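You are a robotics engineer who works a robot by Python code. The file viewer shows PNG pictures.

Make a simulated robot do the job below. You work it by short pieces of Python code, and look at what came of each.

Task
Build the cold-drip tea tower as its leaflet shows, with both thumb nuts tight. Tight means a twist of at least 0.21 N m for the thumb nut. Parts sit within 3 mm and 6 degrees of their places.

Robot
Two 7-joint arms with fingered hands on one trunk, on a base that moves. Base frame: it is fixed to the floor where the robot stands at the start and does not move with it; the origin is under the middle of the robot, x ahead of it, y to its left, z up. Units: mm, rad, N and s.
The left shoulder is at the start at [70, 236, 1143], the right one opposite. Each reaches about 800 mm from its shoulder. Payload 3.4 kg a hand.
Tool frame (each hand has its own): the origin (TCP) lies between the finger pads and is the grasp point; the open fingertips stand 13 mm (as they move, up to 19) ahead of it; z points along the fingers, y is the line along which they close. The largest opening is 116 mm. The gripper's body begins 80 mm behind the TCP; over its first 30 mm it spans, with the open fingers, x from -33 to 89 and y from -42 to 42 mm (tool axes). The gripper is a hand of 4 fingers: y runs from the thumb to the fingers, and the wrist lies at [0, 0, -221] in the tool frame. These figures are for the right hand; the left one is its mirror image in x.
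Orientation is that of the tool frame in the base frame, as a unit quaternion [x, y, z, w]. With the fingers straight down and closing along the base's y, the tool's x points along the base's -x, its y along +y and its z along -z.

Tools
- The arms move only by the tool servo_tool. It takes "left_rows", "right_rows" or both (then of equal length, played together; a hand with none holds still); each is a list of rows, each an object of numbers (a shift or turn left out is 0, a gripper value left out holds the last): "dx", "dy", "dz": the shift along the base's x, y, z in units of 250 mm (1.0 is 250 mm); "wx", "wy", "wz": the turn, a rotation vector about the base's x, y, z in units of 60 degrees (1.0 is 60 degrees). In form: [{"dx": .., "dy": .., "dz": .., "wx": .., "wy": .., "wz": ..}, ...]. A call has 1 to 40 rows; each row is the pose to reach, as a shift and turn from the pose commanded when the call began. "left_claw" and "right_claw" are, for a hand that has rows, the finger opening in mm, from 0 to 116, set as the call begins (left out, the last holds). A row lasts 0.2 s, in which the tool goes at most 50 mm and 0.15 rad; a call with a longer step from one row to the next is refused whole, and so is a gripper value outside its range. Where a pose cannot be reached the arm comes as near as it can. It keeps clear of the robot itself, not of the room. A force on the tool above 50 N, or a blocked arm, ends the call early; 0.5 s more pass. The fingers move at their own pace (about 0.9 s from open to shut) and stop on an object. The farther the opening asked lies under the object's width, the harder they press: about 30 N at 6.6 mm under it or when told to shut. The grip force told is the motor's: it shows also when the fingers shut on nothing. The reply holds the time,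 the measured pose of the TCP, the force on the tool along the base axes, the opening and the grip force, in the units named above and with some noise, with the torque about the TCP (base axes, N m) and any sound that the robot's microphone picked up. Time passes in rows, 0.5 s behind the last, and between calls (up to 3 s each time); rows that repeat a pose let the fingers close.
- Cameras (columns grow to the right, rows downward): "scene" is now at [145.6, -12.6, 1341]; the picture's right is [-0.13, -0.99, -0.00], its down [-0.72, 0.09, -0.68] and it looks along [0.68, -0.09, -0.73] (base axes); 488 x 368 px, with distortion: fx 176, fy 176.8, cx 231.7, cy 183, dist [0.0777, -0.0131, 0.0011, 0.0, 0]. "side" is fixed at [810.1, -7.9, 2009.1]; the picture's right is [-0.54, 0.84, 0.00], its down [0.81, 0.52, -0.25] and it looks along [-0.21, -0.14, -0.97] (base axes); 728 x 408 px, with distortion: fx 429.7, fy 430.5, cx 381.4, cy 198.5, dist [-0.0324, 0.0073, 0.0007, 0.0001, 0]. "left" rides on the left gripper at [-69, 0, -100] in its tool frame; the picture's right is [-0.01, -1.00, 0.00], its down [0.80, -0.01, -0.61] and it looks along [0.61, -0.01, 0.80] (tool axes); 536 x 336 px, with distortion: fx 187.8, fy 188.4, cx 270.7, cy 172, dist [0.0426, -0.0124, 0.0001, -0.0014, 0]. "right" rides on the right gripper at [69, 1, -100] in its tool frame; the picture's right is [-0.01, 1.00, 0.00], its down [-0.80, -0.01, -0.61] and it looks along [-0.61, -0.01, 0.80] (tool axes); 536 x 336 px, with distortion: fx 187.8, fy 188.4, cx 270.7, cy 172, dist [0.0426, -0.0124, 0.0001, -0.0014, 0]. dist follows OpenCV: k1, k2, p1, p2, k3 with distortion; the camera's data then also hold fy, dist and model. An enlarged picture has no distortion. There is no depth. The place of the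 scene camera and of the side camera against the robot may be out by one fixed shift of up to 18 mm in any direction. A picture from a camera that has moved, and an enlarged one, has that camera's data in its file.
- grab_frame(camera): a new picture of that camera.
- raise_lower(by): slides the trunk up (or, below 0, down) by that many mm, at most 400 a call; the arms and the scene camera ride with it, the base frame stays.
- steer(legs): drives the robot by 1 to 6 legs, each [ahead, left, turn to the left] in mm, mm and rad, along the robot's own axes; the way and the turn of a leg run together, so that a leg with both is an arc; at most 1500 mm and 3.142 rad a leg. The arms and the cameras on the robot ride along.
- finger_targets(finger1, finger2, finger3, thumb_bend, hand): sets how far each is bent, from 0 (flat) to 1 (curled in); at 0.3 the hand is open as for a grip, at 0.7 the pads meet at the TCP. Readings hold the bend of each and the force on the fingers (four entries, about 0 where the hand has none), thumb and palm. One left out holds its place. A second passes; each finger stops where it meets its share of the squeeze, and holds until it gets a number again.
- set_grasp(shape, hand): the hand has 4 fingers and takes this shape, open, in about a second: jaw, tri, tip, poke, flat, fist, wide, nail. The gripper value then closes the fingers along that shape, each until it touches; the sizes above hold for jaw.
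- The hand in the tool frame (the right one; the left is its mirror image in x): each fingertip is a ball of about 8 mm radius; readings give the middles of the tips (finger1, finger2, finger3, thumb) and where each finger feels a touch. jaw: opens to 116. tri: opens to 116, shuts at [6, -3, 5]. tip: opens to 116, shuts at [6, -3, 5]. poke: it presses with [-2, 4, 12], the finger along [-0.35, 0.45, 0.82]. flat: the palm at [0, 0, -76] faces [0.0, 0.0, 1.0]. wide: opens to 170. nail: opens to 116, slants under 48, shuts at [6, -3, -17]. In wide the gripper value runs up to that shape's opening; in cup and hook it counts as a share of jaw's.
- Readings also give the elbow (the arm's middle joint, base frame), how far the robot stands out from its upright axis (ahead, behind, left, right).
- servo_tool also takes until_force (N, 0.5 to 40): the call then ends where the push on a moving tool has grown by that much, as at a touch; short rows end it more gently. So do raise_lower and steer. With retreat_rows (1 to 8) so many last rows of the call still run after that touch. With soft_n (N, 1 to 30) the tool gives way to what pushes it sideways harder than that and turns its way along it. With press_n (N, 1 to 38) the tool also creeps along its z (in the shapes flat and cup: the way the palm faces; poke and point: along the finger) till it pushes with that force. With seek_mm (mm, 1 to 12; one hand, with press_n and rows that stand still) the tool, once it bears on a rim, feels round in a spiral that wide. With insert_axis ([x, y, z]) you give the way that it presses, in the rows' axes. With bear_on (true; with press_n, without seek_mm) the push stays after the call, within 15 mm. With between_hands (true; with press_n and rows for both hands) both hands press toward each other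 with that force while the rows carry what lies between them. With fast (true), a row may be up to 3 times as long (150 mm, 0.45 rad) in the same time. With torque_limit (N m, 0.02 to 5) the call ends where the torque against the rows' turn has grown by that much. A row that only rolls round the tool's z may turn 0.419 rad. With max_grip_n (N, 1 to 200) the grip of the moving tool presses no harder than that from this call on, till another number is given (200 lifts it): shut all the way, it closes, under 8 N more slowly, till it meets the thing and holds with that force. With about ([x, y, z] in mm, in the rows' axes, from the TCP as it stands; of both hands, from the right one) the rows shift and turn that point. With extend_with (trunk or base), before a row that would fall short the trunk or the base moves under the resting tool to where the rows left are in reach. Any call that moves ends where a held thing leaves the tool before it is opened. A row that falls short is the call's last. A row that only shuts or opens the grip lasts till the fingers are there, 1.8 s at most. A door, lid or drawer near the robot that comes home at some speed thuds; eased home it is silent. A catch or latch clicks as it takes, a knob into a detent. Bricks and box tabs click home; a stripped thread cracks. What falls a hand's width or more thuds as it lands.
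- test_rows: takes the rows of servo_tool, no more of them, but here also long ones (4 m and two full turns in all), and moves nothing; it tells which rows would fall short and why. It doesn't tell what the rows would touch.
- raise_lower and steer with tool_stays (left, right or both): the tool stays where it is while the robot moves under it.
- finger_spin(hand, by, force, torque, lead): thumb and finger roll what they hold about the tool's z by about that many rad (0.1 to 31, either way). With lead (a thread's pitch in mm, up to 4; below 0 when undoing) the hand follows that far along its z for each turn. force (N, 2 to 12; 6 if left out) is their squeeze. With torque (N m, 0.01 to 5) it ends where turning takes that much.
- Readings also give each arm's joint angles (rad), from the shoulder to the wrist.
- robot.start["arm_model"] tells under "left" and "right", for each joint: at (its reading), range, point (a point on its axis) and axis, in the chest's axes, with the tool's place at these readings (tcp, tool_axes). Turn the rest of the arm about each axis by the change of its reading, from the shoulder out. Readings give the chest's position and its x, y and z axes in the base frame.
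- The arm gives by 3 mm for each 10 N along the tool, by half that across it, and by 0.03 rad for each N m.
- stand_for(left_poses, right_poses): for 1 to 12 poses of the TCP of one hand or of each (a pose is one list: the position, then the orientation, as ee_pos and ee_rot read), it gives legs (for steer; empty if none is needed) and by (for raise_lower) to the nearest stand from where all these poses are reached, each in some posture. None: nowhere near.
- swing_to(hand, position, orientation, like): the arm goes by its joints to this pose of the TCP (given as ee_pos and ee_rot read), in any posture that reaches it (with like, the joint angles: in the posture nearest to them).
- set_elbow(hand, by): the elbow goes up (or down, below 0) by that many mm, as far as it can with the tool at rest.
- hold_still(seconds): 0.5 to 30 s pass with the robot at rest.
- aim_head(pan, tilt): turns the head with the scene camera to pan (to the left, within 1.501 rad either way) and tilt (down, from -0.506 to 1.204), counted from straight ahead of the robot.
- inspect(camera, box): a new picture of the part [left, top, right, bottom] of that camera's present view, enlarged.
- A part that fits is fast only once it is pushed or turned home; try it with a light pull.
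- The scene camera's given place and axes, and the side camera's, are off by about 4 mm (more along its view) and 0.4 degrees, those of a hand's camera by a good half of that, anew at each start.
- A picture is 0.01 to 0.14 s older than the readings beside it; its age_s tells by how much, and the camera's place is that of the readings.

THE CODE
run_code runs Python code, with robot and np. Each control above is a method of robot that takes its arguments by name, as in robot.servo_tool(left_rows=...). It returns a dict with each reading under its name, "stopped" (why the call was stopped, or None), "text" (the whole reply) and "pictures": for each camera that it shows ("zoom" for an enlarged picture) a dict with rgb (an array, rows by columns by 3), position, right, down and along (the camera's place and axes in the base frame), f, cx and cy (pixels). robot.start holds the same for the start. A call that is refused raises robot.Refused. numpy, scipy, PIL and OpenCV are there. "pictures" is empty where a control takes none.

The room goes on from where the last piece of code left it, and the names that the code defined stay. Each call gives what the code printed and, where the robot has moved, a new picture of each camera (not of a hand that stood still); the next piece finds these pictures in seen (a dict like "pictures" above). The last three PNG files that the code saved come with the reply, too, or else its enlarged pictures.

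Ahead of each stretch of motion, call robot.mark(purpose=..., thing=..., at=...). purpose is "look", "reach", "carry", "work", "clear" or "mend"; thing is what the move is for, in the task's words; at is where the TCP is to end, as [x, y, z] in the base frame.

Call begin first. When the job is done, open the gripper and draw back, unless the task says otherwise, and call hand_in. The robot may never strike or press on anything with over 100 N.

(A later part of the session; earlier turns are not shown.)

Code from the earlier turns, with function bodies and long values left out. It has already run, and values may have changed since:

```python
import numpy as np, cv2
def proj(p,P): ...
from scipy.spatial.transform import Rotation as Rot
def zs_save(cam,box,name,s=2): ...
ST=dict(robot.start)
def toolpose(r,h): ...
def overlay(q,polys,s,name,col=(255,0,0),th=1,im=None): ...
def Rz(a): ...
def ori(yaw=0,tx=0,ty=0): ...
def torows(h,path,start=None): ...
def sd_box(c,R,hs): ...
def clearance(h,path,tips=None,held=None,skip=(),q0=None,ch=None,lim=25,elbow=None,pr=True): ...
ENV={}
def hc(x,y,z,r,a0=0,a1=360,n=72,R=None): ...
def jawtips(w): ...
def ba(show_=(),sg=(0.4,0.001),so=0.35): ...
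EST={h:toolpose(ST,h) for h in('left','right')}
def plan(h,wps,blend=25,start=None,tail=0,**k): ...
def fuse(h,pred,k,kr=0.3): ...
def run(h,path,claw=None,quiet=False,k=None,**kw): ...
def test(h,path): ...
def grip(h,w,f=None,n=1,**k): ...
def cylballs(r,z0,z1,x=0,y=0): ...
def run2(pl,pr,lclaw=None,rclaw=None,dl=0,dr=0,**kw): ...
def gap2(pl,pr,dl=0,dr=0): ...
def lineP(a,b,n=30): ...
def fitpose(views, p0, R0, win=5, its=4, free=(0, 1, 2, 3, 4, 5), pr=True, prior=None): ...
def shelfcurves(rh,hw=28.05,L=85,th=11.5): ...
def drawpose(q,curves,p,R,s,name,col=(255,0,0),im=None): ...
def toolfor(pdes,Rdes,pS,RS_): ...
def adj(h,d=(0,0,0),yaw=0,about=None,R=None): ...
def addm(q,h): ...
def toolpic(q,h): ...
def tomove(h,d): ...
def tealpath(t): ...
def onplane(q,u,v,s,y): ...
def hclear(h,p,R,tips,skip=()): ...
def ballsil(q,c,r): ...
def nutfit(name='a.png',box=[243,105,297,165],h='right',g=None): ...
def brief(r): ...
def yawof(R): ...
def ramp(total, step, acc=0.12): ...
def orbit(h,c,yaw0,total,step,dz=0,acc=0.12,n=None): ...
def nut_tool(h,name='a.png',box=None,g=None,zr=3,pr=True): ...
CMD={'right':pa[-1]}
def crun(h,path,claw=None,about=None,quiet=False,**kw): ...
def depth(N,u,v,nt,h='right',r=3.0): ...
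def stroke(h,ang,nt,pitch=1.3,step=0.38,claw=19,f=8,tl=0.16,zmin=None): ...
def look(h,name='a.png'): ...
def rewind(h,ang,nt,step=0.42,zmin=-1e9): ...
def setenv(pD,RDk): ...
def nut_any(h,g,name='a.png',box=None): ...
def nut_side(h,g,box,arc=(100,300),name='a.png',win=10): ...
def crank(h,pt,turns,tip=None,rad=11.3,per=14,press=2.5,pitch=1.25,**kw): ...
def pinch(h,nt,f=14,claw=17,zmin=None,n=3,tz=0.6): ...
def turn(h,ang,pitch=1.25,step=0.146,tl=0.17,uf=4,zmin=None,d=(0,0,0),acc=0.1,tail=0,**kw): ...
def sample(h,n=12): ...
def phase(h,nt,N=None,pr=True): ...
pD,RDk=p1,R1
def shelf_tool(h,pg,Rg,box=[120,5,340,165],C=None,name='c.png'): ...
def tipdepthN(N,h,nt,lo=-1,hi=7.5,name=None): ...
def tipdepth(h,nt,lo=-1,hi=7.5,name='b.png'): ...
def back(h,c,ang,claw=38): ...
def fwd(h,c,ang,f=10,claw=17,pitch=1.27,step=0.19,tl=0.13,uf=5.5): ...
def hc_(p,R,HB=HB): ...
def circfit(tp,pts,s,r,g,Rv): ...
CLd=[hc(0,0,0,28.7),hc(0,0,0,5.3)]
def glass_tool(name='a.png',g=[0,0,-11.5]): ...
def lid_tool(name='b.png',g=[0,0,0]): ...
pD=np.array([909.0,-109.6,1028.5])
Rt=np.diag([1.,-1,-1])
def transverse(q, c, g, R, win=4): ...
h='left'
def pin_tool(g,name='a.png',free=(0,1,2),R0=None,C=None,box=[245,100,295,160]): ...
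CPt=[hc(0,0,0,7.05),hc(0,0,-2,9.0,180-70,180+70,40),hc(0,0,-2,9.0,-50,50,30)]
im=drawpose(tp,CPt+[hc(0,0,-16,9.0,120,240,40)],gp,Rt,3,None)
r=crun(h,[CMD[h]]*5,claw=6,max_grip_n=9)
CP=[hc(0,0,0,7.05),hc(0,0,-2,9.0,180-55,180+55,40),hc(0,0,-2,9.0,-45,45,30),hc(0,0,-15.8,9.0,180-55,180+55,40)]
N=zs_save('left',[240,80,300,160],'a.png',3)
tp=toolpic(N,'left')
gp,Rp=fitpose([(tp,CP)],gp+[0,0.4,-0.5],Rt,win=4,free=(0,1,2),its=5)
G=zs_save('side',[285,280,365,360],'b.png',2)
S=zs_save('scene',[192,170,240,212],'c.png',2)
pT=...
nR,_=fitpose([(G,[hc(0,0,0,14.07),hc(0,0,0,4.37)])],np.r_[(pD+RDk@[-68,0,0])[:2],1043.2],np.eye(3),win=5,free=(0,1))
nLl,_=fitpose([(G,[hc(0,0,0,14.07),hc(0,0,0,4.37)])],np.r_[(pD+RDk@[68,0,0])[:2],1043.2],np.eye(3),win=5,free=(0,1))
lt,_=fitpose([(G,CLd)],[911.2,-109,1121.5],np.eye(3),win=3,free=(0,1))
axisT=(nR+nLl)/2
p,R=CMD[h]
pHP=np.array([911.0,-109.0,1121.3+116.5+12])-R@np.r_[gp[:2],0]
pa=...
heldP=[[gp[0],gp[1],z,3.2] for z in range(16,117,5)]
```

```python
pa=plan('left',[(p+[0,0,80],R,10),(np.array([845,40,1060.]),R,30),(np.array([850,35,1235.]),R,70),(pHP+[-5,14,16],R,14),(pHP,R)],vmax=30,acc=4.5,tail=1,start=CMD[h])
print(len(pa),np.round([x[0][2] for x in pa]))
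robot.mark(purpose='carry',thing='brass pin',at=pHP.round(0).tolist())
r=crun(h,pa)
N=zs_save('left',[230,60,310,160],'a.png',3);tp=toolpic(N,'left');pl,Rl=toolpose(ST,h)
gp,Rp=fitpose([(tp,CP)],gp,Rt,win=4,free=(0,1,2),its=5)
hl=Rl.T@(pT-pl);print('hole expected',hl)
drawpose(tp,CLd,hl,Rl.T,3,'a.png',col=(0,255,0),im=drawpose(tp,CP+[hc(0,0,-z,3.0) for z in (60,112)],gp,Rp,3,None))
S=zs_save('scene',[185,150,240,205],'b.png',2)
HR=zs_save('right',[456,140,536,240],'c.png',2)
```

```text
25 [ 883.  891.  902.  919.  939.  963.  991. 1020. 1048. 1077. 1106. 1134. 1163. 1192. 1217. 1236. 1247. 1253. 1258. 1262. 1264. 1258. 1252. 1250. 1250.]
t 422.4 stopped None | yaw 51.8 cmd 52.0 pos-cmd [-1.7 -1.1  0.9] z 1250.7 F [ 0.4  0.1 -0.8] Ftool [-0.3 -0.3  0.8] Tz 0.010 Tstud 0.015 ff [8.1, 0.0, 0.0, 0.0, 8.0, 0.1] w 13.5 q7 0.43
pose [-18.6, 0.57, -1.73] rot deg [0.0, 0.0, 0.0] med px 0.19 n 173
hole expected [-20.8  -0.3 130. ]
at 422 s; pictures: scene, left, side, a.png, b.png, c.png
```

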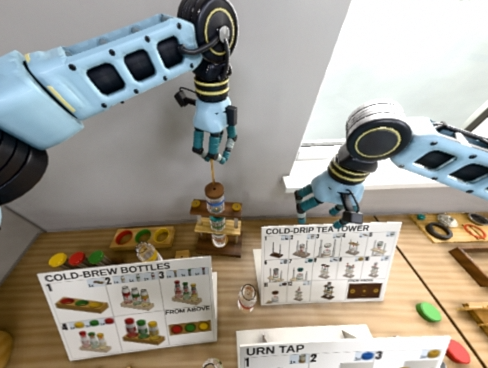

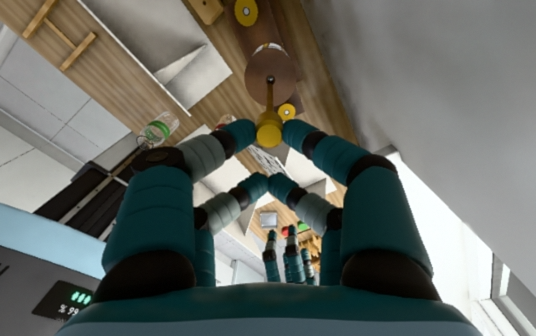

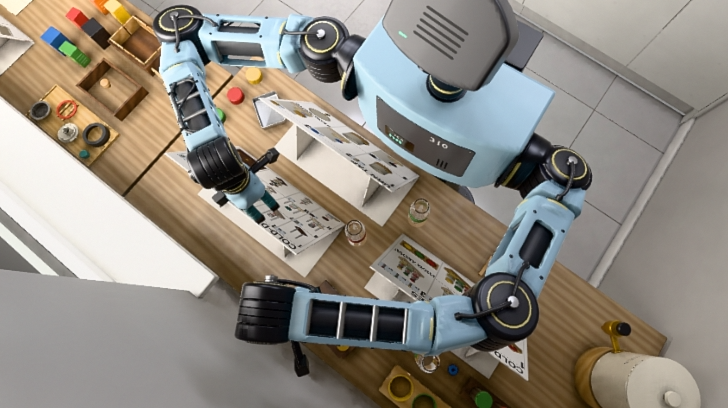

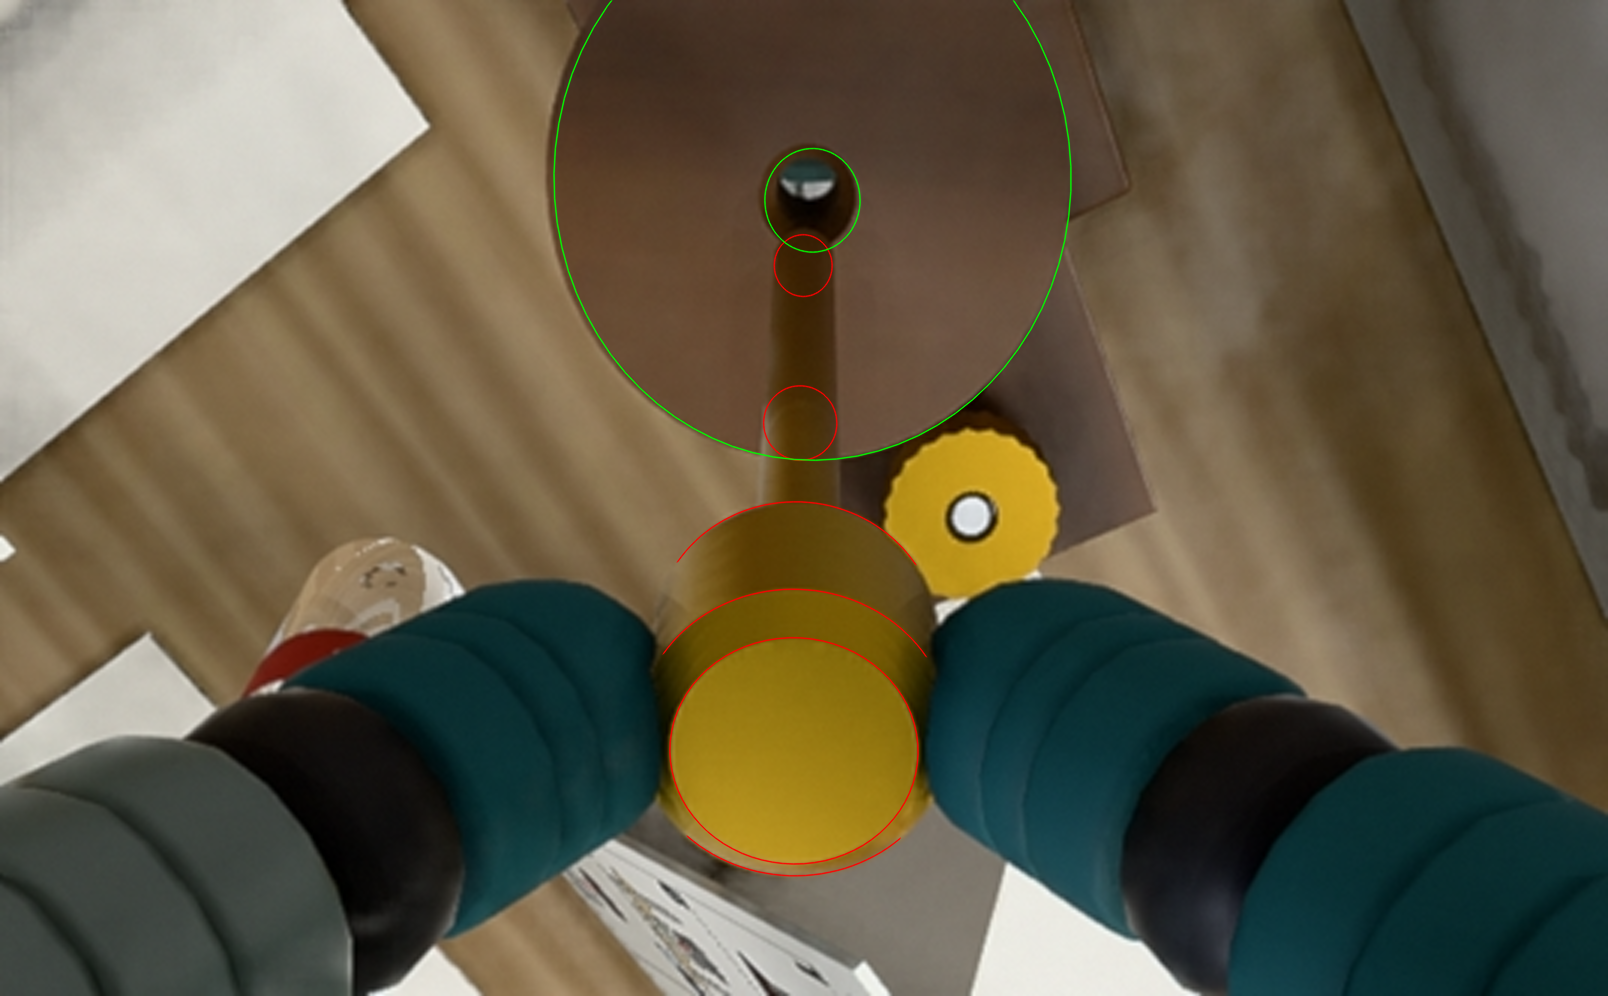

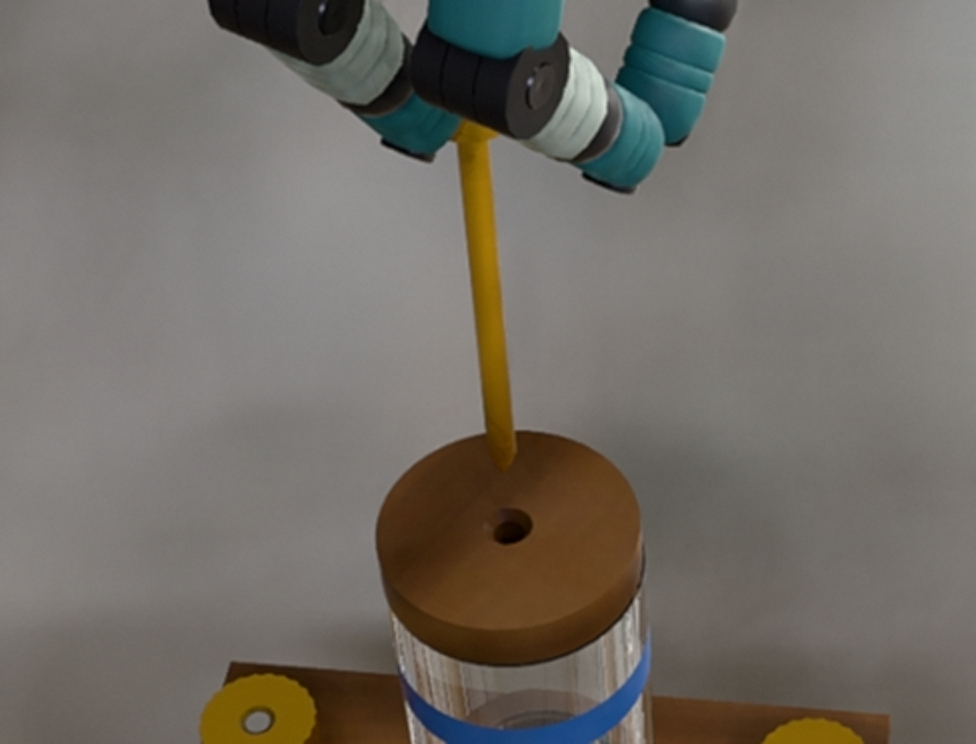

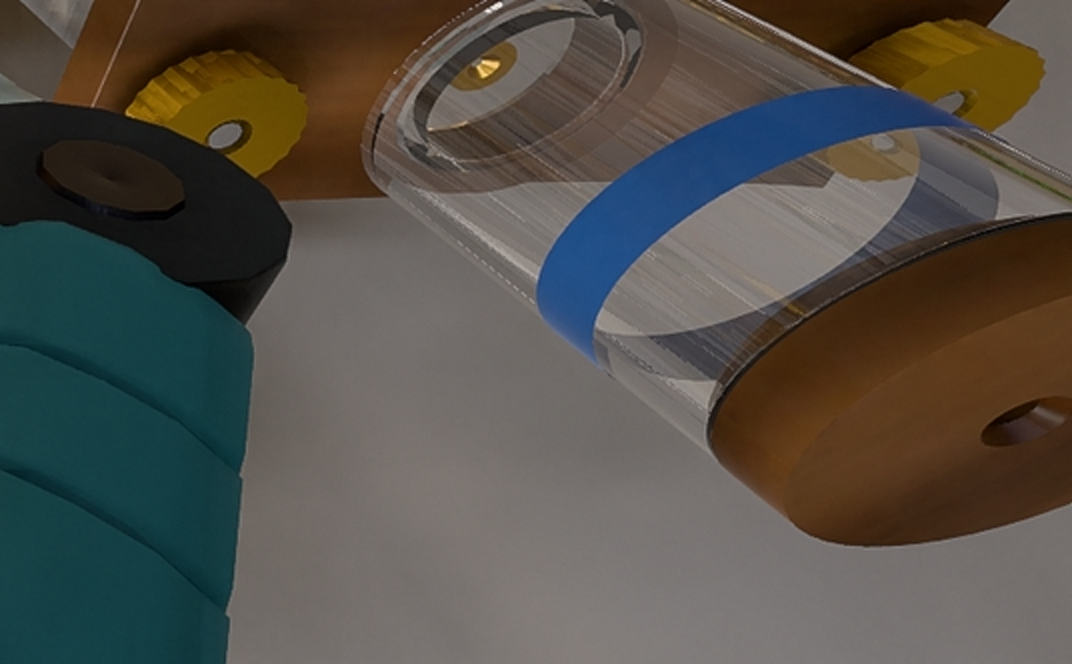

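```python
N2=zs_save('left',[246,50,296,110],'a.png',3);tp2=toolpic(N2,'left')
hl,_=fitpose([(tp,[hc(0,0,0,28.7,-100,100,60),hc(0,0,0,5.3,60,300,40)]),(tp2,[hc(0,0,0,28.7),hc(0,0,0,5.3,60,300,40)])],hl+[-0.3,0.7,0],Rl.T@Rz(52+180),win=4,free=(0,1,2))
S2=zs_save('scene',[200,160,228,196],'b.png',2)
hS,M=transverse(S2,CLd,pT,np.eye(3),win=5)
im=drawpose(S2,CLd,hS,np.eye(3),2,None)
head=hS+Rl@(gp-hl);print('head - hole (base)',Rl@(gp-hl))
ax=Rl@[0,0,1.]
side=lambda c,a,r,z0,z1:[lineP(c+a*z0+M[0]*s*r,c+a*z1+M[0]*s*r) for s in(-1,1)]
overlay(S2,side(head,ax,3.0,20,110)+[np.array([head+ax*116])],2,'b.png',col=(0,255,0),im=im)
drawpose(tp2,CLd,hl,Rl.T,3,'a.png',col=(0,255,0),im=drawpose(tp2,[hc(0,0,-z,3.0) for z in (60,110)],gp,Rt,3,None))
```

```text
pose [-21.62, 0.15, 127.35] rot deg [0.0, 0.0, 0.0] med px 0.12 n 188
pose [-136.68, 1422.52, -237.46] rot deg [0.0, 0.0, 0.0] med px 0.25 n 116
head - hole (base) [ -2.1  -2.3 129.1]
at 422 s; pictures: b.png, a.png
```

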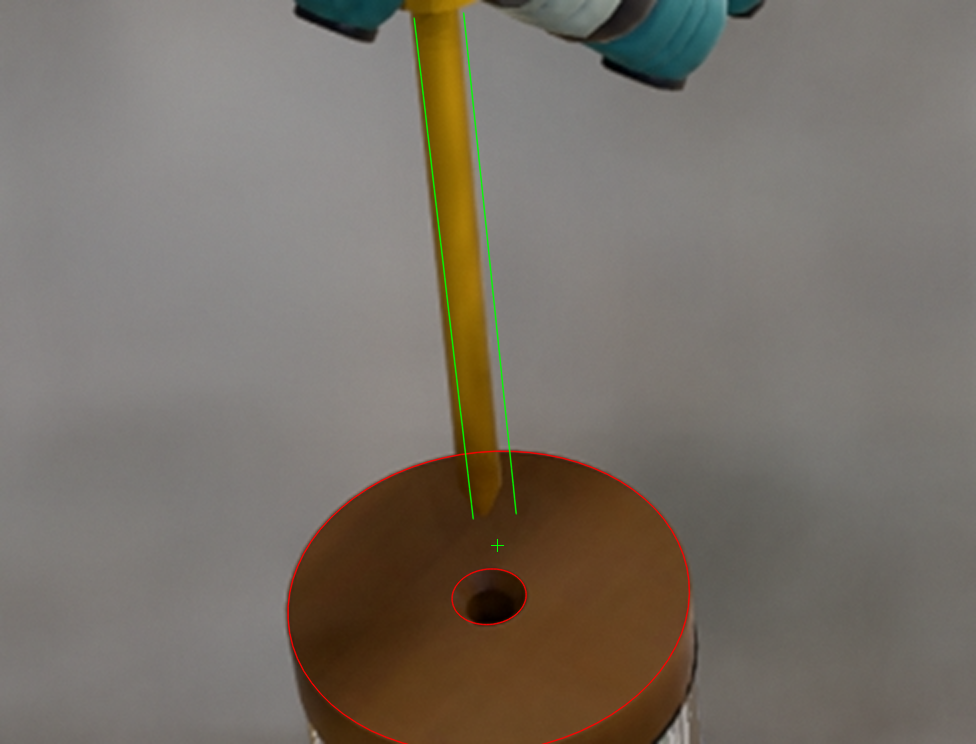

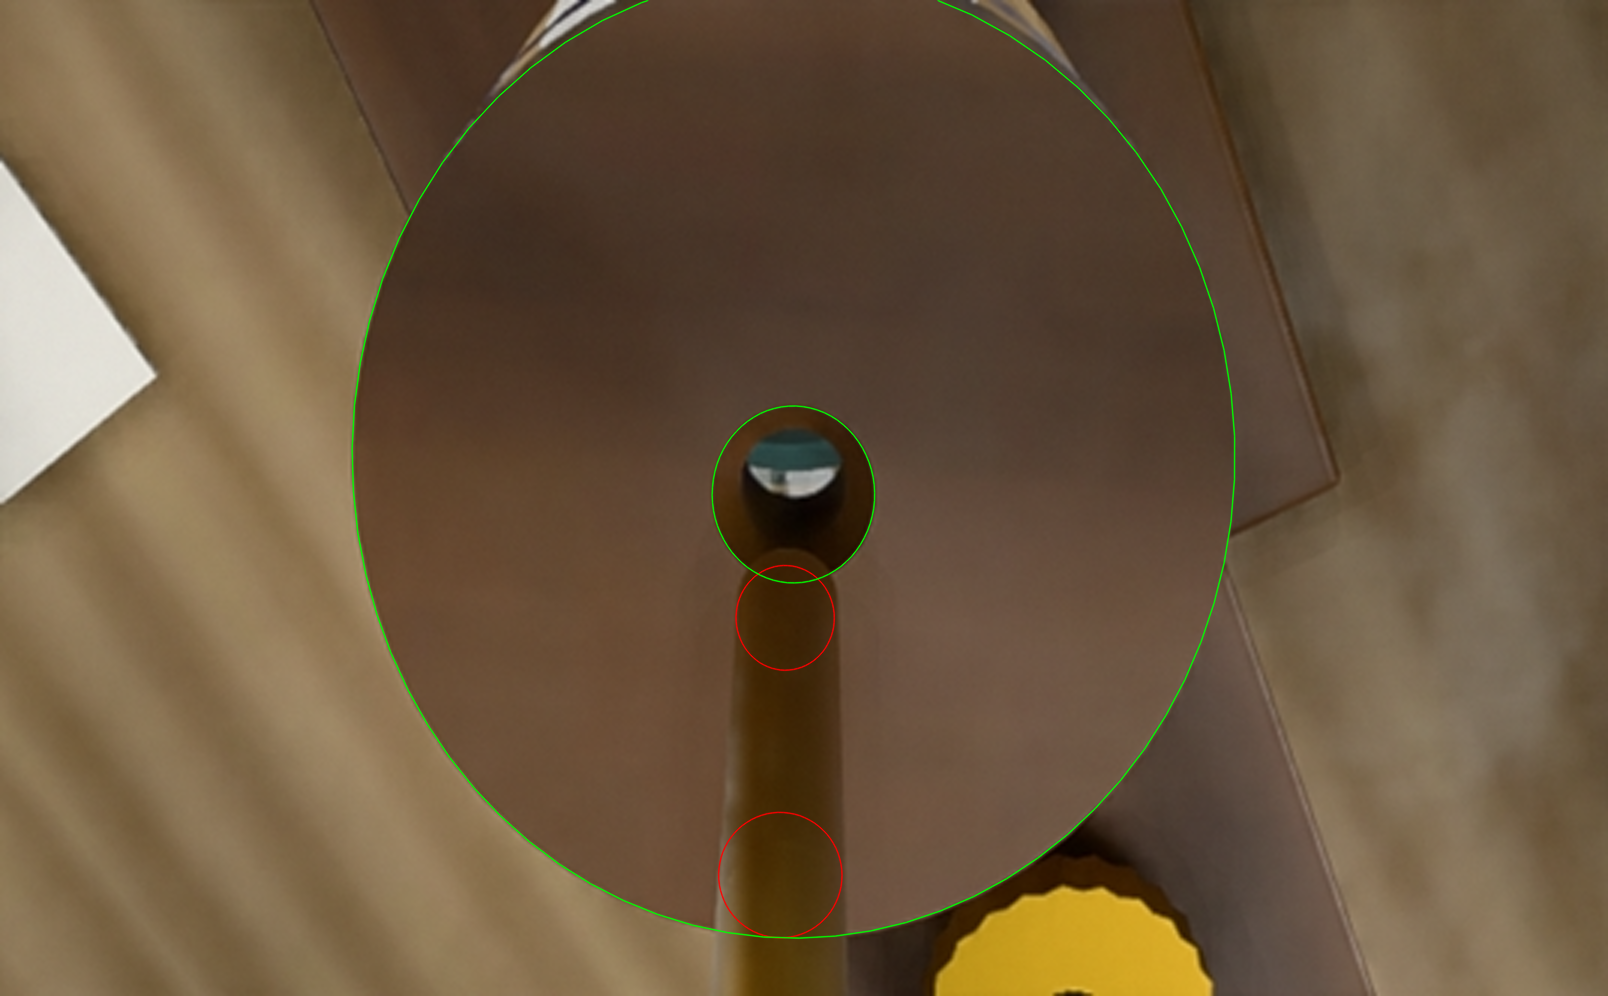

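```python
p,R=CMD[h];tipT=np.array([-20.9,0.5,109.8]);holeW=p+R@hl
R2=R@Rot.from_euler('y',1.1,degrees=True).as_matrix()
def at(zrel,dx=0): return (holeW+np.array([dx,dx*0.2,zrel])-R2@tipT,R2)
pa=[at(14),at(9),at(4),at(0),at(-4),at(-9)]+[at(-z,-1.5*np.clip((z-30)/50,0,1)) for z in list(np.arange(14,85,5.))+[88,91,93,95,97,99]]
print(len(pa),np.round(pa[0][0]-p,1))
robot.mark(purpose='carry',thing='brass pin',at=at(-95.5,-1.5)[0].round(0).tolist())
r=crun(h,pa,until_force=3)
print('point under lid top',(holeW-(CMD[h][0]+R2@tipT))[2])
N=zs_save('left',[205,65,335,185],'a.png',3);tp=toolpic(N,'left');pl,Rl=toolpose(ST,h)
gp2,_=fitpose([(tp,CP)],gp,Rt,win=3,free=(0,1,2),its=5)
hl2,_=fitpose([(tp,[hc(0,0,0,28.7,120,240,60),hc(0,0,0,28.7,-45,45,40)])],R2.T@(holeW+[-1,0,0]-CMD[h][0]),Rl.T@Rz(52+180)@Rz(0),win=6,free=(0,1,2),its=5)
drawpose(tp,[hc(0,0,0,28.7)],hl2,Rl.T,3,'a.png',col=(0,255,0),im=drawpose(tp,CP,gp2,Rt,3,None));print('head top - lid top',Rl@(gp2-hl2))
S=zs_save('scene',[190,165,240,218],'b.png',2)
HR=zs_save('right',[446,130,536,230],'c.png',2)
```

```text
27 [ 2.   2.  -3.2]
t 428.3 stopped None | yaw 52.0 cmd 52.0 pos-cmd [-0.2 -0.   0.9] z 1134.5 F [-0.6  0.4 -0.3] Ftool [0.1 0.7 0.3] Tz 0.000 Tstud -0.013 ff [8.8, 0.1, 0.1, 0.1, 8.6, 0.0] w 13.8 q7 0.48
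point under lid top 98.99999999999989
pose [-18.79, 0.54, -2.31] rot deg [0.0, 0.0, 0.0] med px 0.13 n 152
pose [-18.96, 0.34, 11.63] rot deg [0.0, 0.0, 0.0] med px 0.11 n 95
head top - lid top [-0.1  0.1 13.9]
at 428 s; pictures: scene, left, side, a.png, b.png, c.png
```

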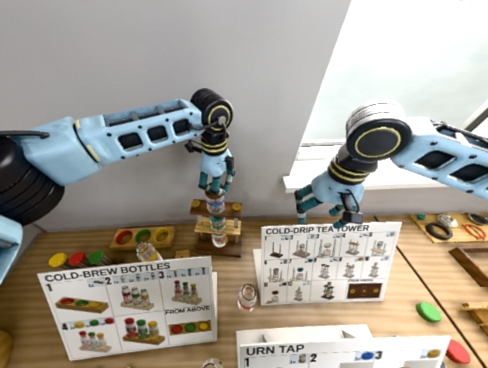

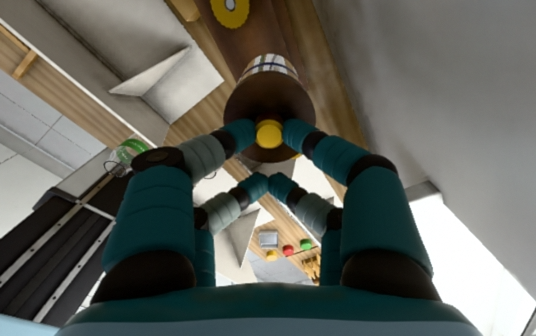

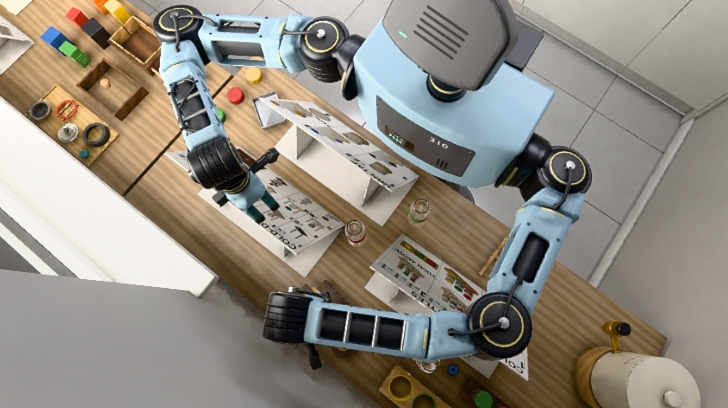

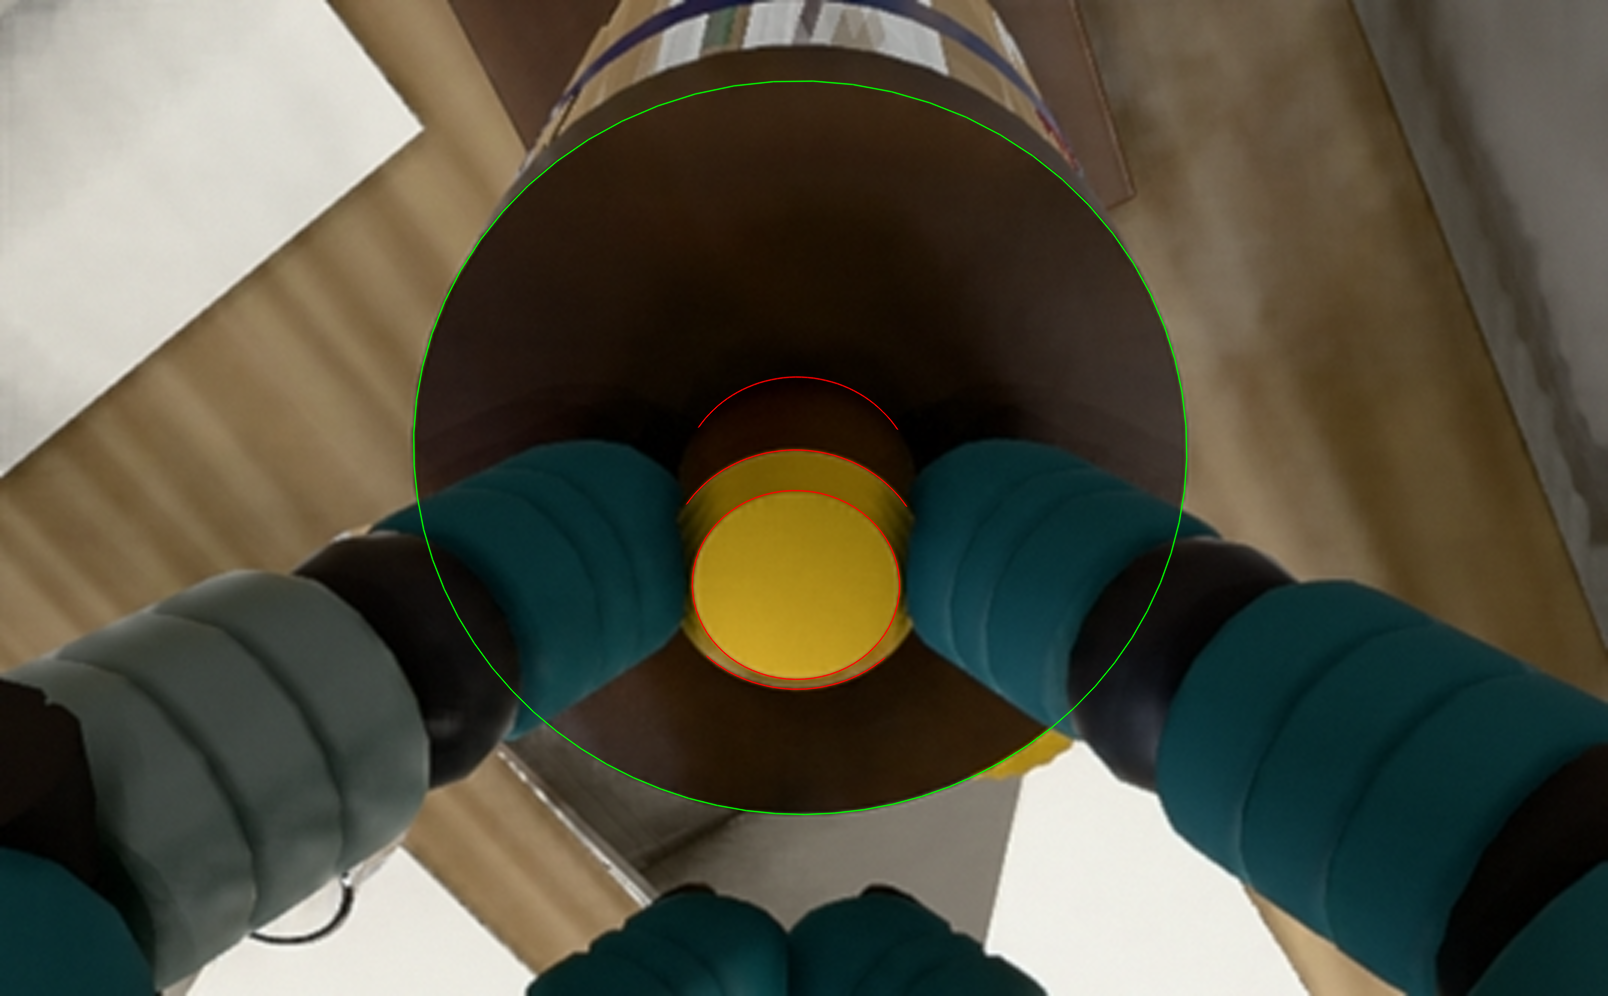

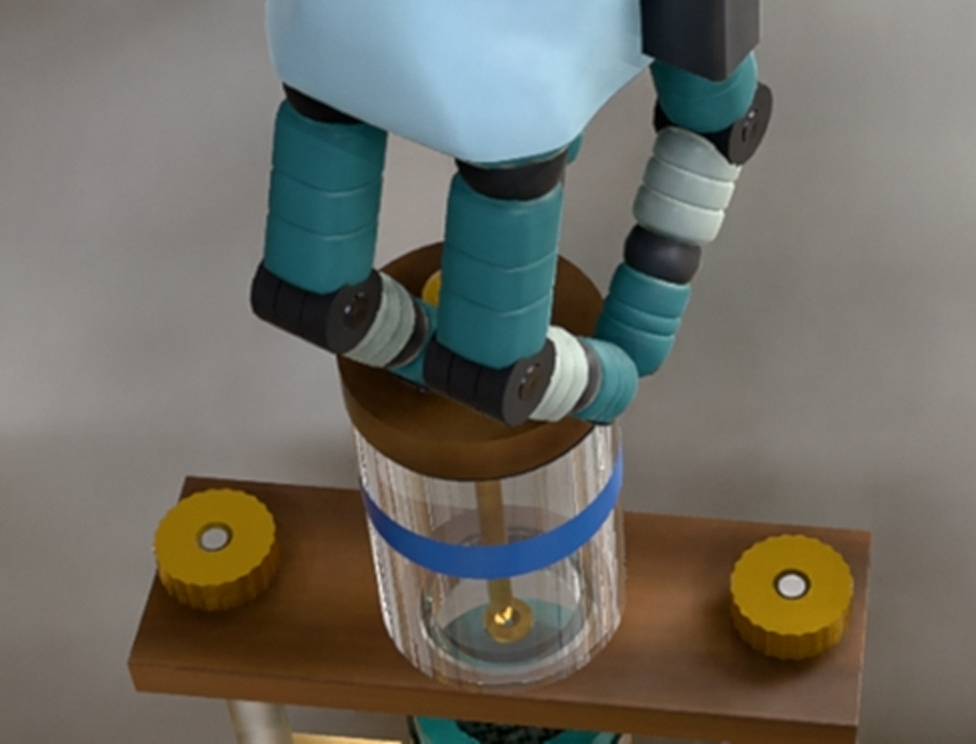

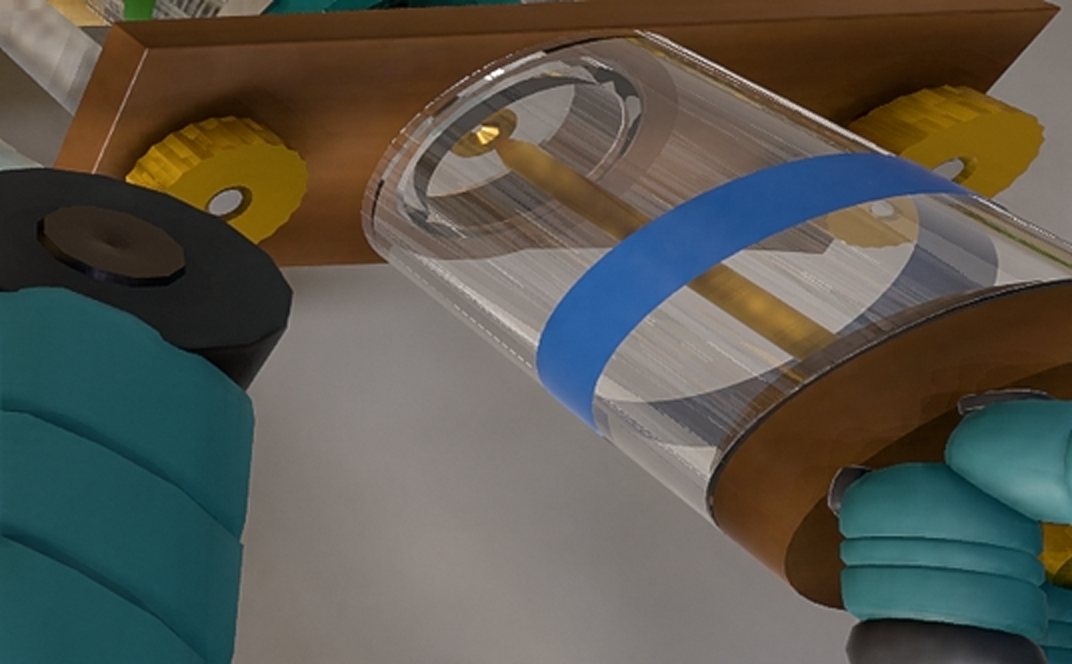

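```python
import inspect as _i
print(CMD['left'])
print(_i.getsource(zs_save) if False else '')
r1=zs_save('side',[285,280,365,360],'a_side.png',8)
r2=zs_save('scene',[170,150,270,250],'a_scene.png',8)
f=robot.grab_frame(camera='left')
from PIL import Image
Image.fromarray(f['pictures']['left']['rgb']).resize((1072,672)).save('a_left.png')
print(f['text'][:1500])
```

```text
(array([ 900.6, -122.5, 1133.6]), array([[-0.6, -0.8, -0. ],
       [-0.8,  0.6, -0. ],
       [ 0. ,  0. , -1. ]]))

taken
at 428 s; pictures: a_left.png
```

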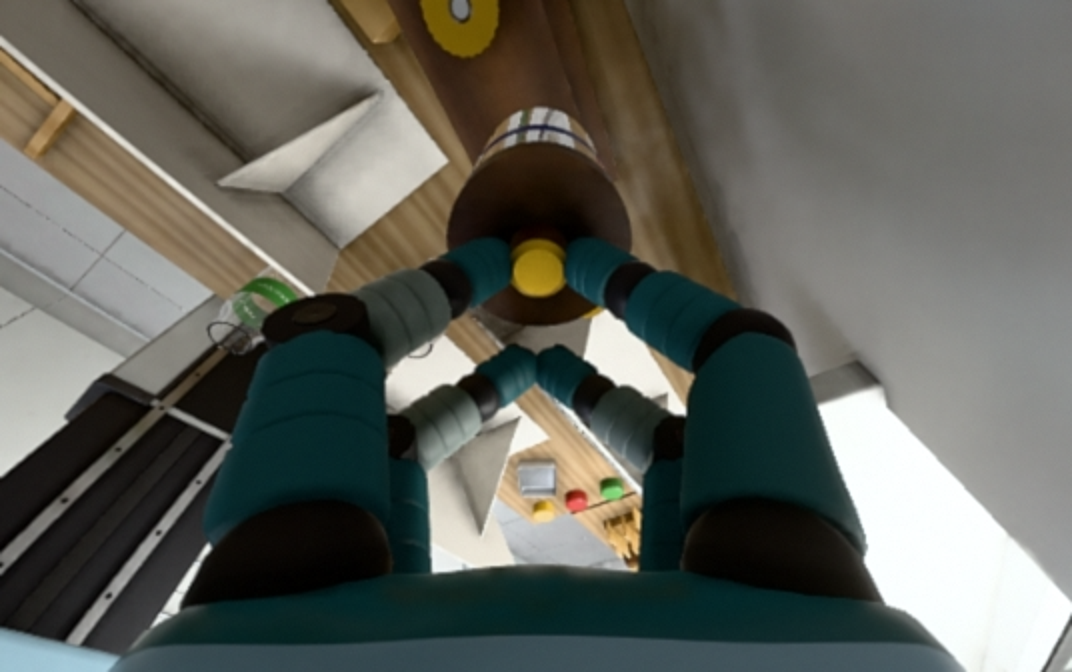

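```python
import os
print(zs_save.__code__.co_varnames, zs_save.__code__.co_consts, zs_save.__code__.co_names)
print([f for f in os.listdir('.') if f.startswith('a_')])
for cam,box,nm in [('side',[285,280,365,360],'b_side.png'),('scene',[170,150,270,250],'b_scene.png')]:
    r=robot.inspect(camera=cam,box=box)
    im=Image.fromarray(r['pictures']['zoom']['rgb']); print(im.size)
    im.resize((im.size[0]*2,im.size[1]*2),Image.LANCZOS).save(nm)
```

```text
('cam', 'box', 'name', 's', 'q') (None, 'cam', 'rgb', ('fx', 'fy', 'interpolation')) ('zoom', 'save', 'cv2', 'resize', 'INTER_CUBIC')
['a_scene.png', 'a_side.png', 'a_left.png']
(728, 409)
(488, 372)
at 428 s; pictures: b_side.png, b_scene.png
```

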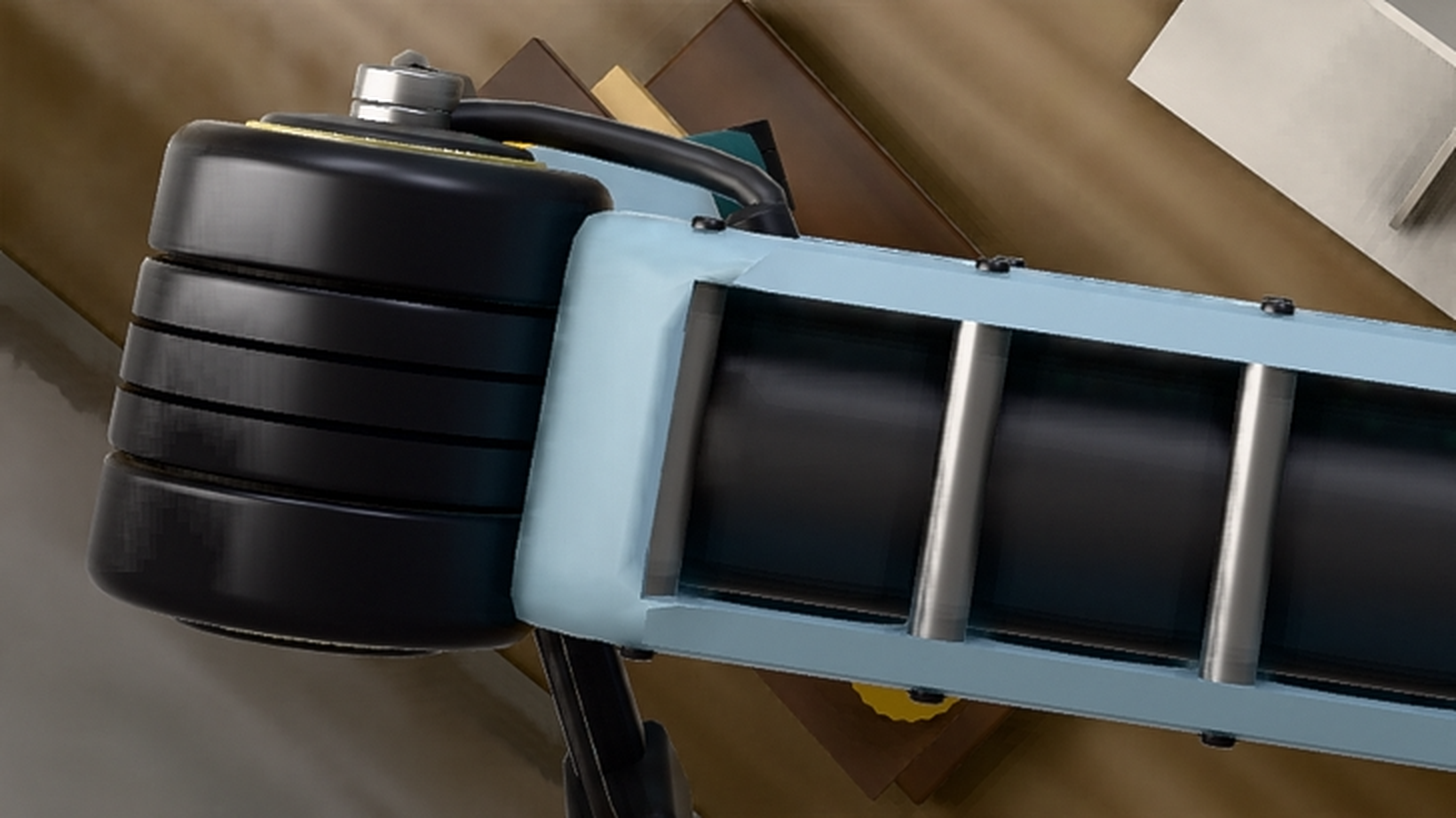

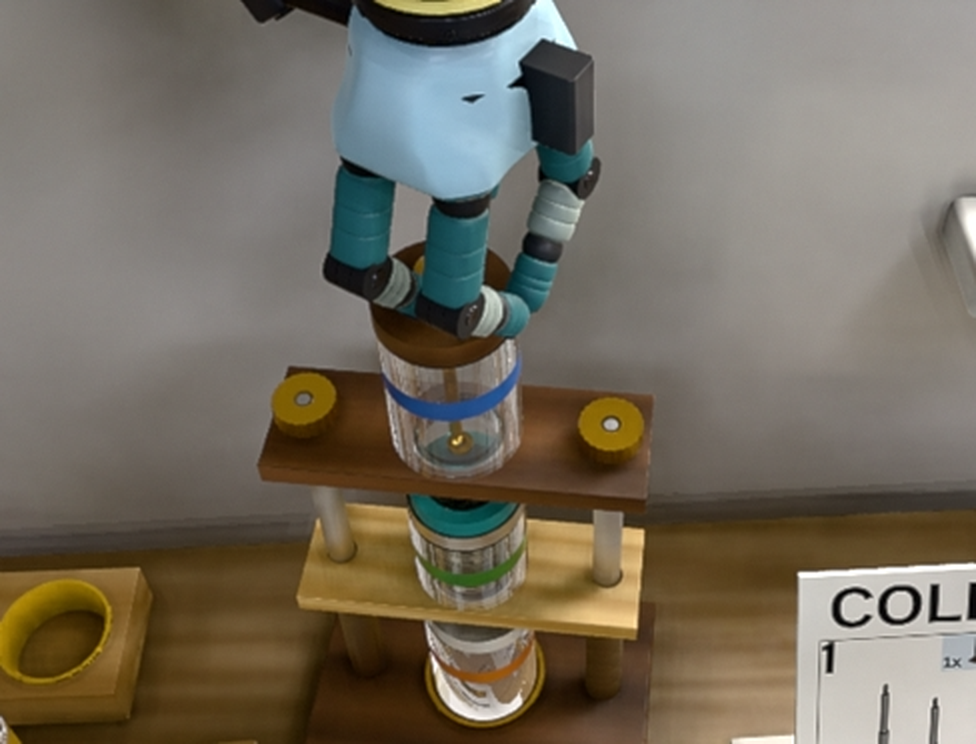

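```python
np.set_printoptions(precision=2,suppress=True)
for w in [0,6,14,20,26,32,38,60]:
    try: print(w, np.array(jawtips(w)).round(1).tolist())
    except Exception as e: print(w,e)
print(type(ST), list(ST.keys()) if isinstance(ST,dict) else '')
for k,v in ST.items():
    if k not in('pictures','text'): print(k, v)
```

```text
0 [[19.0, 8.0, 5.0], [-19.0, 8.0, 5.0], [-19.0, -8.0, 5.0], [19.0, -8.0, 5.0]]
6 [[19.0, 11.0, 5.0], [-19.0, 11.0, 5.0], [-19.0, -11.0, 5.0], [19.0, -11.0, 5.0]]
14 [[19.0, 15.0, 5.0], [-19.0, 15.0, 5.0], [-19.0, -15.0, 5.0], [19.0, -15.0, 5.0]]
20 [[19.0, 18.0, 5.0], [-19.0, 18.0, 5.0], [-19.0, -18.0, 5.0], [19.0, -18.0, 5.0]]
26 [[19.0, 21.0, 5.0], [-19.0, 21.0, 5.0], [-19.0, -21.0, 5.0], [19.0, -21.0, 5.0]]
32 [[19.0, 24.0, 5.0], [-19.0, 24.0, 5.0], [-19.0, -24.0, 5.0], [19.0, -24.0, 5.0]]
38 [[19.0, 27.0, 5.0], [-19.0, 27.0, 5.0], [-19.0, -27.0, 5.0], [19.0, -27.0, 5.0]]
60 [[19.0, 38.0, 5.0], [-19.0, 38.0, 5.0], [-19.0, -38.0, 5.0], [19.0, -38.0, 5.0]]
<class 'dict'> ['stopped', 'text', 'time', 'left_ee_pos', 'left_ee_rot', 'left_wrist_force', 'left_torque', 'left_grip_width', 'left_gripper_force', 'left_shape', 'left_bend', 'left_finger forces', 'left_fingertips', 'left_joint angles', 'left_elbow', 'right_ee_pos', 'right_ee_rot', 'right_wrist_force', 'right_torque', 'right_grip_width', 'right_gripper_force', 'right_shape', 'right_bend', 'right_finger forces', 'right_fingertips', 'right_joint angles', 'right_elbow', 'trunk travel left (down, up)', 'robot x, y, heading', 'stands out', 'chest position', 'chest axes', 'head pan, tilt', 'pictures', 'arm_model', "left joints allow a turn about the tool's z of", 'left_mean force', 'left_touch', 'right_mean force', "right joints allow a turn about the tool's z of", 'right_touch', 'stopped in row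 8 (right hand)', 'stopped in row 9 (left hand)', 'stopped in row 26 (left hand)', 'stopped in row 10 (left hand)', 'stopped in row 3 (right hand)', 'stopped in row 5 (right hand)', 'stopped in row 5 (left hand)', 'fingers rolled', 'strokes', 'stopped in row 14 (right hand)', 'stopped in row 7 (right hand)', 'stopped in row 6 (right hand)', 'stopped in row 19 (right hand)', 'stopped in row 15 (left hand)', 'stopped in row 16 (left hand)', 'stopped in row 12 (right hand)']
stopped None
time 428.3
left_ee_pos [900.4, -122.5, 1134.5]
left_ee_rot [-0.438, 0.899, -0.002, -0.007]
left_wrist_force [-0.6, 0.4, -0.3]
left_torque [0.0, 0.0, 0.0]
left_grip_width 13.8
left_gripper_force 8.7
left_shape jaw
left_bend [0.66, 0.71, 0.72, 0.65]
left_finger forces [8.8, 0.1, 0.1, 0.1, 8.6, 0.0]
left_fingertips [[-19.1, 15.0, 3.6], [18.1, 6.8, 0.7], [19.0, -5.8, 1.5], [-19.6, -14.4, 4.5]]
left_joint angles [1.717, 0.176, -1.618, 1.321, -1.41, 1.58, 0.48]
left_elbow [747.9, 147.0, 1347.0]
right_ee_pos [770.2, -349.6, 1149.4]
right_ee_rot [0.133, 0.991, 0.002, -0.002]
right_wrist_force [0.6, 0.2, 0.1]
right_torque [-0.01, 0.01, 0.0]
right_grip_width 59.9
right_gripper_force 0.1
right_shape tip
right_bend [0.5, 0.49, 0.49, 0.49]
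right_finger forces [0.0, 0.0, 0.0, 0.0, 0.0, 0.0]
right_fingertips [[18.5, 38.5, 4.2], [-18.7, 38.3, 3.4], [-19.4, -37.9, 4.9], [19.6, -38.1, 4.3]]
right_joint angles [1.47, 1.22, -1.234, 2.265, 1.7, -1.775, -0.253]
right_elbow [596.0, -592.7, 1305.7]
trunk travel left (down, up) [-814.0, 126.0]
robot x, y, heading [405.7, -108.7, 0.001]
stands out [562.0, 263.0, 317.0, 553.0]
chest position [409.6, -110.2, 1308.8]
chest axes [[1.0, -0.0009, -0.0026], [0.0009, 1.0, 0.0011], [0.0026, -0.0012, 1.0]]
head pan, tilt [-0.129, 0.817]
arm_model {'left': {'at': [1.7743, 0.48869, -1.3083, 1.48336, -1.41319, 1.93836, -0.52273], 'range': [[-1.15192, 2.96706], [-0.40143, 2.56563], [-2.56563, 2.56563], [0.03491, 2.51327], [-2.86234, 2.86234], [-2.00713, 2.00713], [-3.00197, 3.00197]], 'point': [[67.1, 169.8, 0.2], [67.1, 236.7, 0.1], [138.1, 275.2, 14.9], [314.7, 340.7, 59.4], [383.6, 277.7, 98.8], [479.5, 110.9, 173.5], [479.7, 110.9, 118.5]], 'axis': [[0.0, -1.0, 0.0005], [-0.2046, 0.0005, 0.9788], [-0.8643, -0.4696, -0.1804], [0.3169, -0.2296, -0.9203], [-0.4647, 0.8083, -0.3616], [0.8663, 0.4995, 0.0032], [-0.0039, 0.0005, 1.0]], 'slides': [False, False, False, False, False, False, False], 'tcp': [480.3, 110.8, -47.9], 'tool_axes': [[-1.0, -0.0003, -0.0039], [-0.0003, 1.0, -0.0005], [0.0039, -0.0005, -1.0]]}, 'right': {'at': [-0.27279, 2.18899, 0.71157, 2.19807, 2.25689, -1.49173, -0.6648], 'range': [[-1.15192, 2.96706], [-0.40143, 2.56563], [-2.56563, 2.56563], [0.03491, 2.51327], [-2.86234, 2.86234], [-2.00713, 2.00713], [-3.00197, 3.00197]], 'point': [[67.1, -168.6, 0.3], [67.1, -235.5, 0.4], [79.8, -302.3, 46.2], [134.5, -447.4, 162.1], [212.5, -383.8, 172.9], [339.4, -221.8, 157.1], [339.7, -221.9, 102.1]], 'axis': [[0.0, -1.0, 0.0005], [-0.9637, 0.0001, 0.267], [0.1548, -0.8147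, 0.5589], [-0.4645, 0.4393, 0.7689], [0.6151, 0.7847, -0.0767], [0.7872, -0.6167, 0.0039], [0.0044, -0.0007, -1.0]], 'slides': [False, False, False, False, False, False, False], 'tcp': [340.4, -222.0, -64.4], 'tool_axes': [[-1.0, -0.0002, -0.0044], [-0.0002, 1.0, -0.0007], [0.0044, -0.0007, -1.0]]}}
left joints allow a turn about the tool's z of [3.491, -2.618]
left_mean force [-0.08, 0.03, 0.13]
left_touch [[-17.7, 7.8, 4.4], None, None, [-19.7, -9.9, 4.0]]
right_mean force [-0.14, -0.06, -0.15]
right joints allow a turn about the tool's z of [3.142, -2.618]
right_touch [[14.6, 23.8, 3.7], [-17.4, 24.1, 4.8], [-16.8, -24.8, 3.8], [14.4, -24.0, 3.8]]
stopped in row 8 (right hand) the force on the tool changed by as much as was asked; the commanded pose now lies on the row's line, as far along as the tool got
stopped in row 9 (left hand) the force on the tool changed by as much as was asked; the commanded pose now lies on the row's line, as far along as the tool got
stopped in row 26 (left hand) the force on the tool changed by as much as was asked; the commanded pose now lies on the row's line, as far along as the tool got
stopped in row 10 (left hand) the force on the tool changed by as much as was asked; the commanded pose now lies on the row's line, as far along as the tool got
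stopped in row 3 (right hand) the force on the tool changed by as much as was asked; the commanded pose now lies on the row's line, as far along as the tool got
stopped in row 5 (right hand) the force on the tool changed by as much as was asked; the commanded pose now lies on the row's line, as far along as the tool got
stopped in row 5 (left hand) the torque grew by the amount asked; the commanded pose is now the measured one
fingers rolled 0.157
strokes 1
stopped in row 14 (right hand) the held thing left the tool; the commanded pose is now the measured one
stopped in row 7 (right hand) the force on the tool changed by as much as was asked; the commanded pose now lies on the row's line, as far along as the tool got
stopped in row 6 (right hand) the force on the tool changed by as much as was asked; the commanded pose now lies on the row's line, as far along as the tool got
stopped in row 19 (right hand) the torque grew by the amount asked; the commanded pose is now the measured one
stopped in row 15 (left hand) the force on the tool changed by as much as was asked; the commanded pose now lies on the row's line, as far along as the tool got
stopped in row 16 (left hand) the force on the tool changed by as much as was asked; the commanded pose now lies on the row's line, as far along as the tool got
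stopped in row 12 (right hand) the force on the tool changed by as much as was asked; the commanded pose now lies on the row's line, as far along as the tool got
at 428 s; pictures: none, as the robot has not moved
```

```python
p,R=CMD['left']
goal=np.array([830,110,1180.])
pa=plan('left',[(p+np.array([0,0,45.]),R,20),(goal,ori(52))],start=CMD['left'])
print(len(pa)); print(np.array([q[0] for q in pa]).round(1))
robot.mark(purpose='clear',thing='pin',at=goal.tolist())
r=crun('left',[(p,R)]*3+pa,claw=36)
print(r['stopped'], r['left_ee_pos'], r['left_wrist_force'], r['left_grip_width'])
print(r['text'][:600])
```

```text
12
[[ 900.6 -122.5 1139.8]
 [ 900.6 -122.5 1153.9]
 [ 898.9 -116.9 1174.4]
 [ 890.5  -89.  1178.8]
 [ 880.6  -56.6 1179. ]
 [ 870.8  -24.2 1179.2]
 [ 860.9    8.2 1179.4]
 [ 851.1   40.7 1179.6]
 [ 842.3   69.4 1179.8]
 [ 835.9   90.6 1179.9]
 [ 831.8  104.1 1180. ]
 [ 830.   110.  1180. ]]
t 433.5 stopped None | yaw 51.8 cmd 52.0 pos-cmd [-0.3 -0.8 -0.2] z 1179.8 F [-0.5 -0.1  0.7] Ftool [ 0.4  0.3 -0.7] Tz -0.040 Tstud -0.046 ff [0.0, 0.1, 0.0, 0.0, 0.0, 0.0] w 36.6 q7 0.32
None [829.7, 109.2, 1179.8] [-0.5, -0.1, 0.7] 36.6
time: 433.5
left_ee_pos: [829.7, 109.2, 1179.8]
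left_ee_rot: [-0.437, 0.899, 0.002, 0.0]
left_wrist_force: [-0.5, -0.1, 0.7]
left_torque: [0.01, 0.0, -0.04]
left_grip_width: 36.6
left_gripper_force: 0.1
left_shape: jaw
left_bend: [0.58, 0.58, 0.58, 0.57]
left_finger forces: [0.0, 0.1, 0.0, 0.0, 0.0, 0.0]
left_fingertips: [[-19.5, 26.6, 4.1], [19.3, 25.4, 4.7], [19.4, -26.5, 4.9], [-18.4, -26.2, 3.4]]
left_joint angles: [1.848, 1.016, -1.587, 1.99, -1.349, 1.712, 0.323]
left_elbow: [639.8, 343.4, 1352.4]
right_ee_pos: [771.6, -350.5, 1149.5]
right_ee_rot: [0.133, 0.991, 0.001, -0.002]
right_wri
at 433 s; pictures: scene, left, side
```

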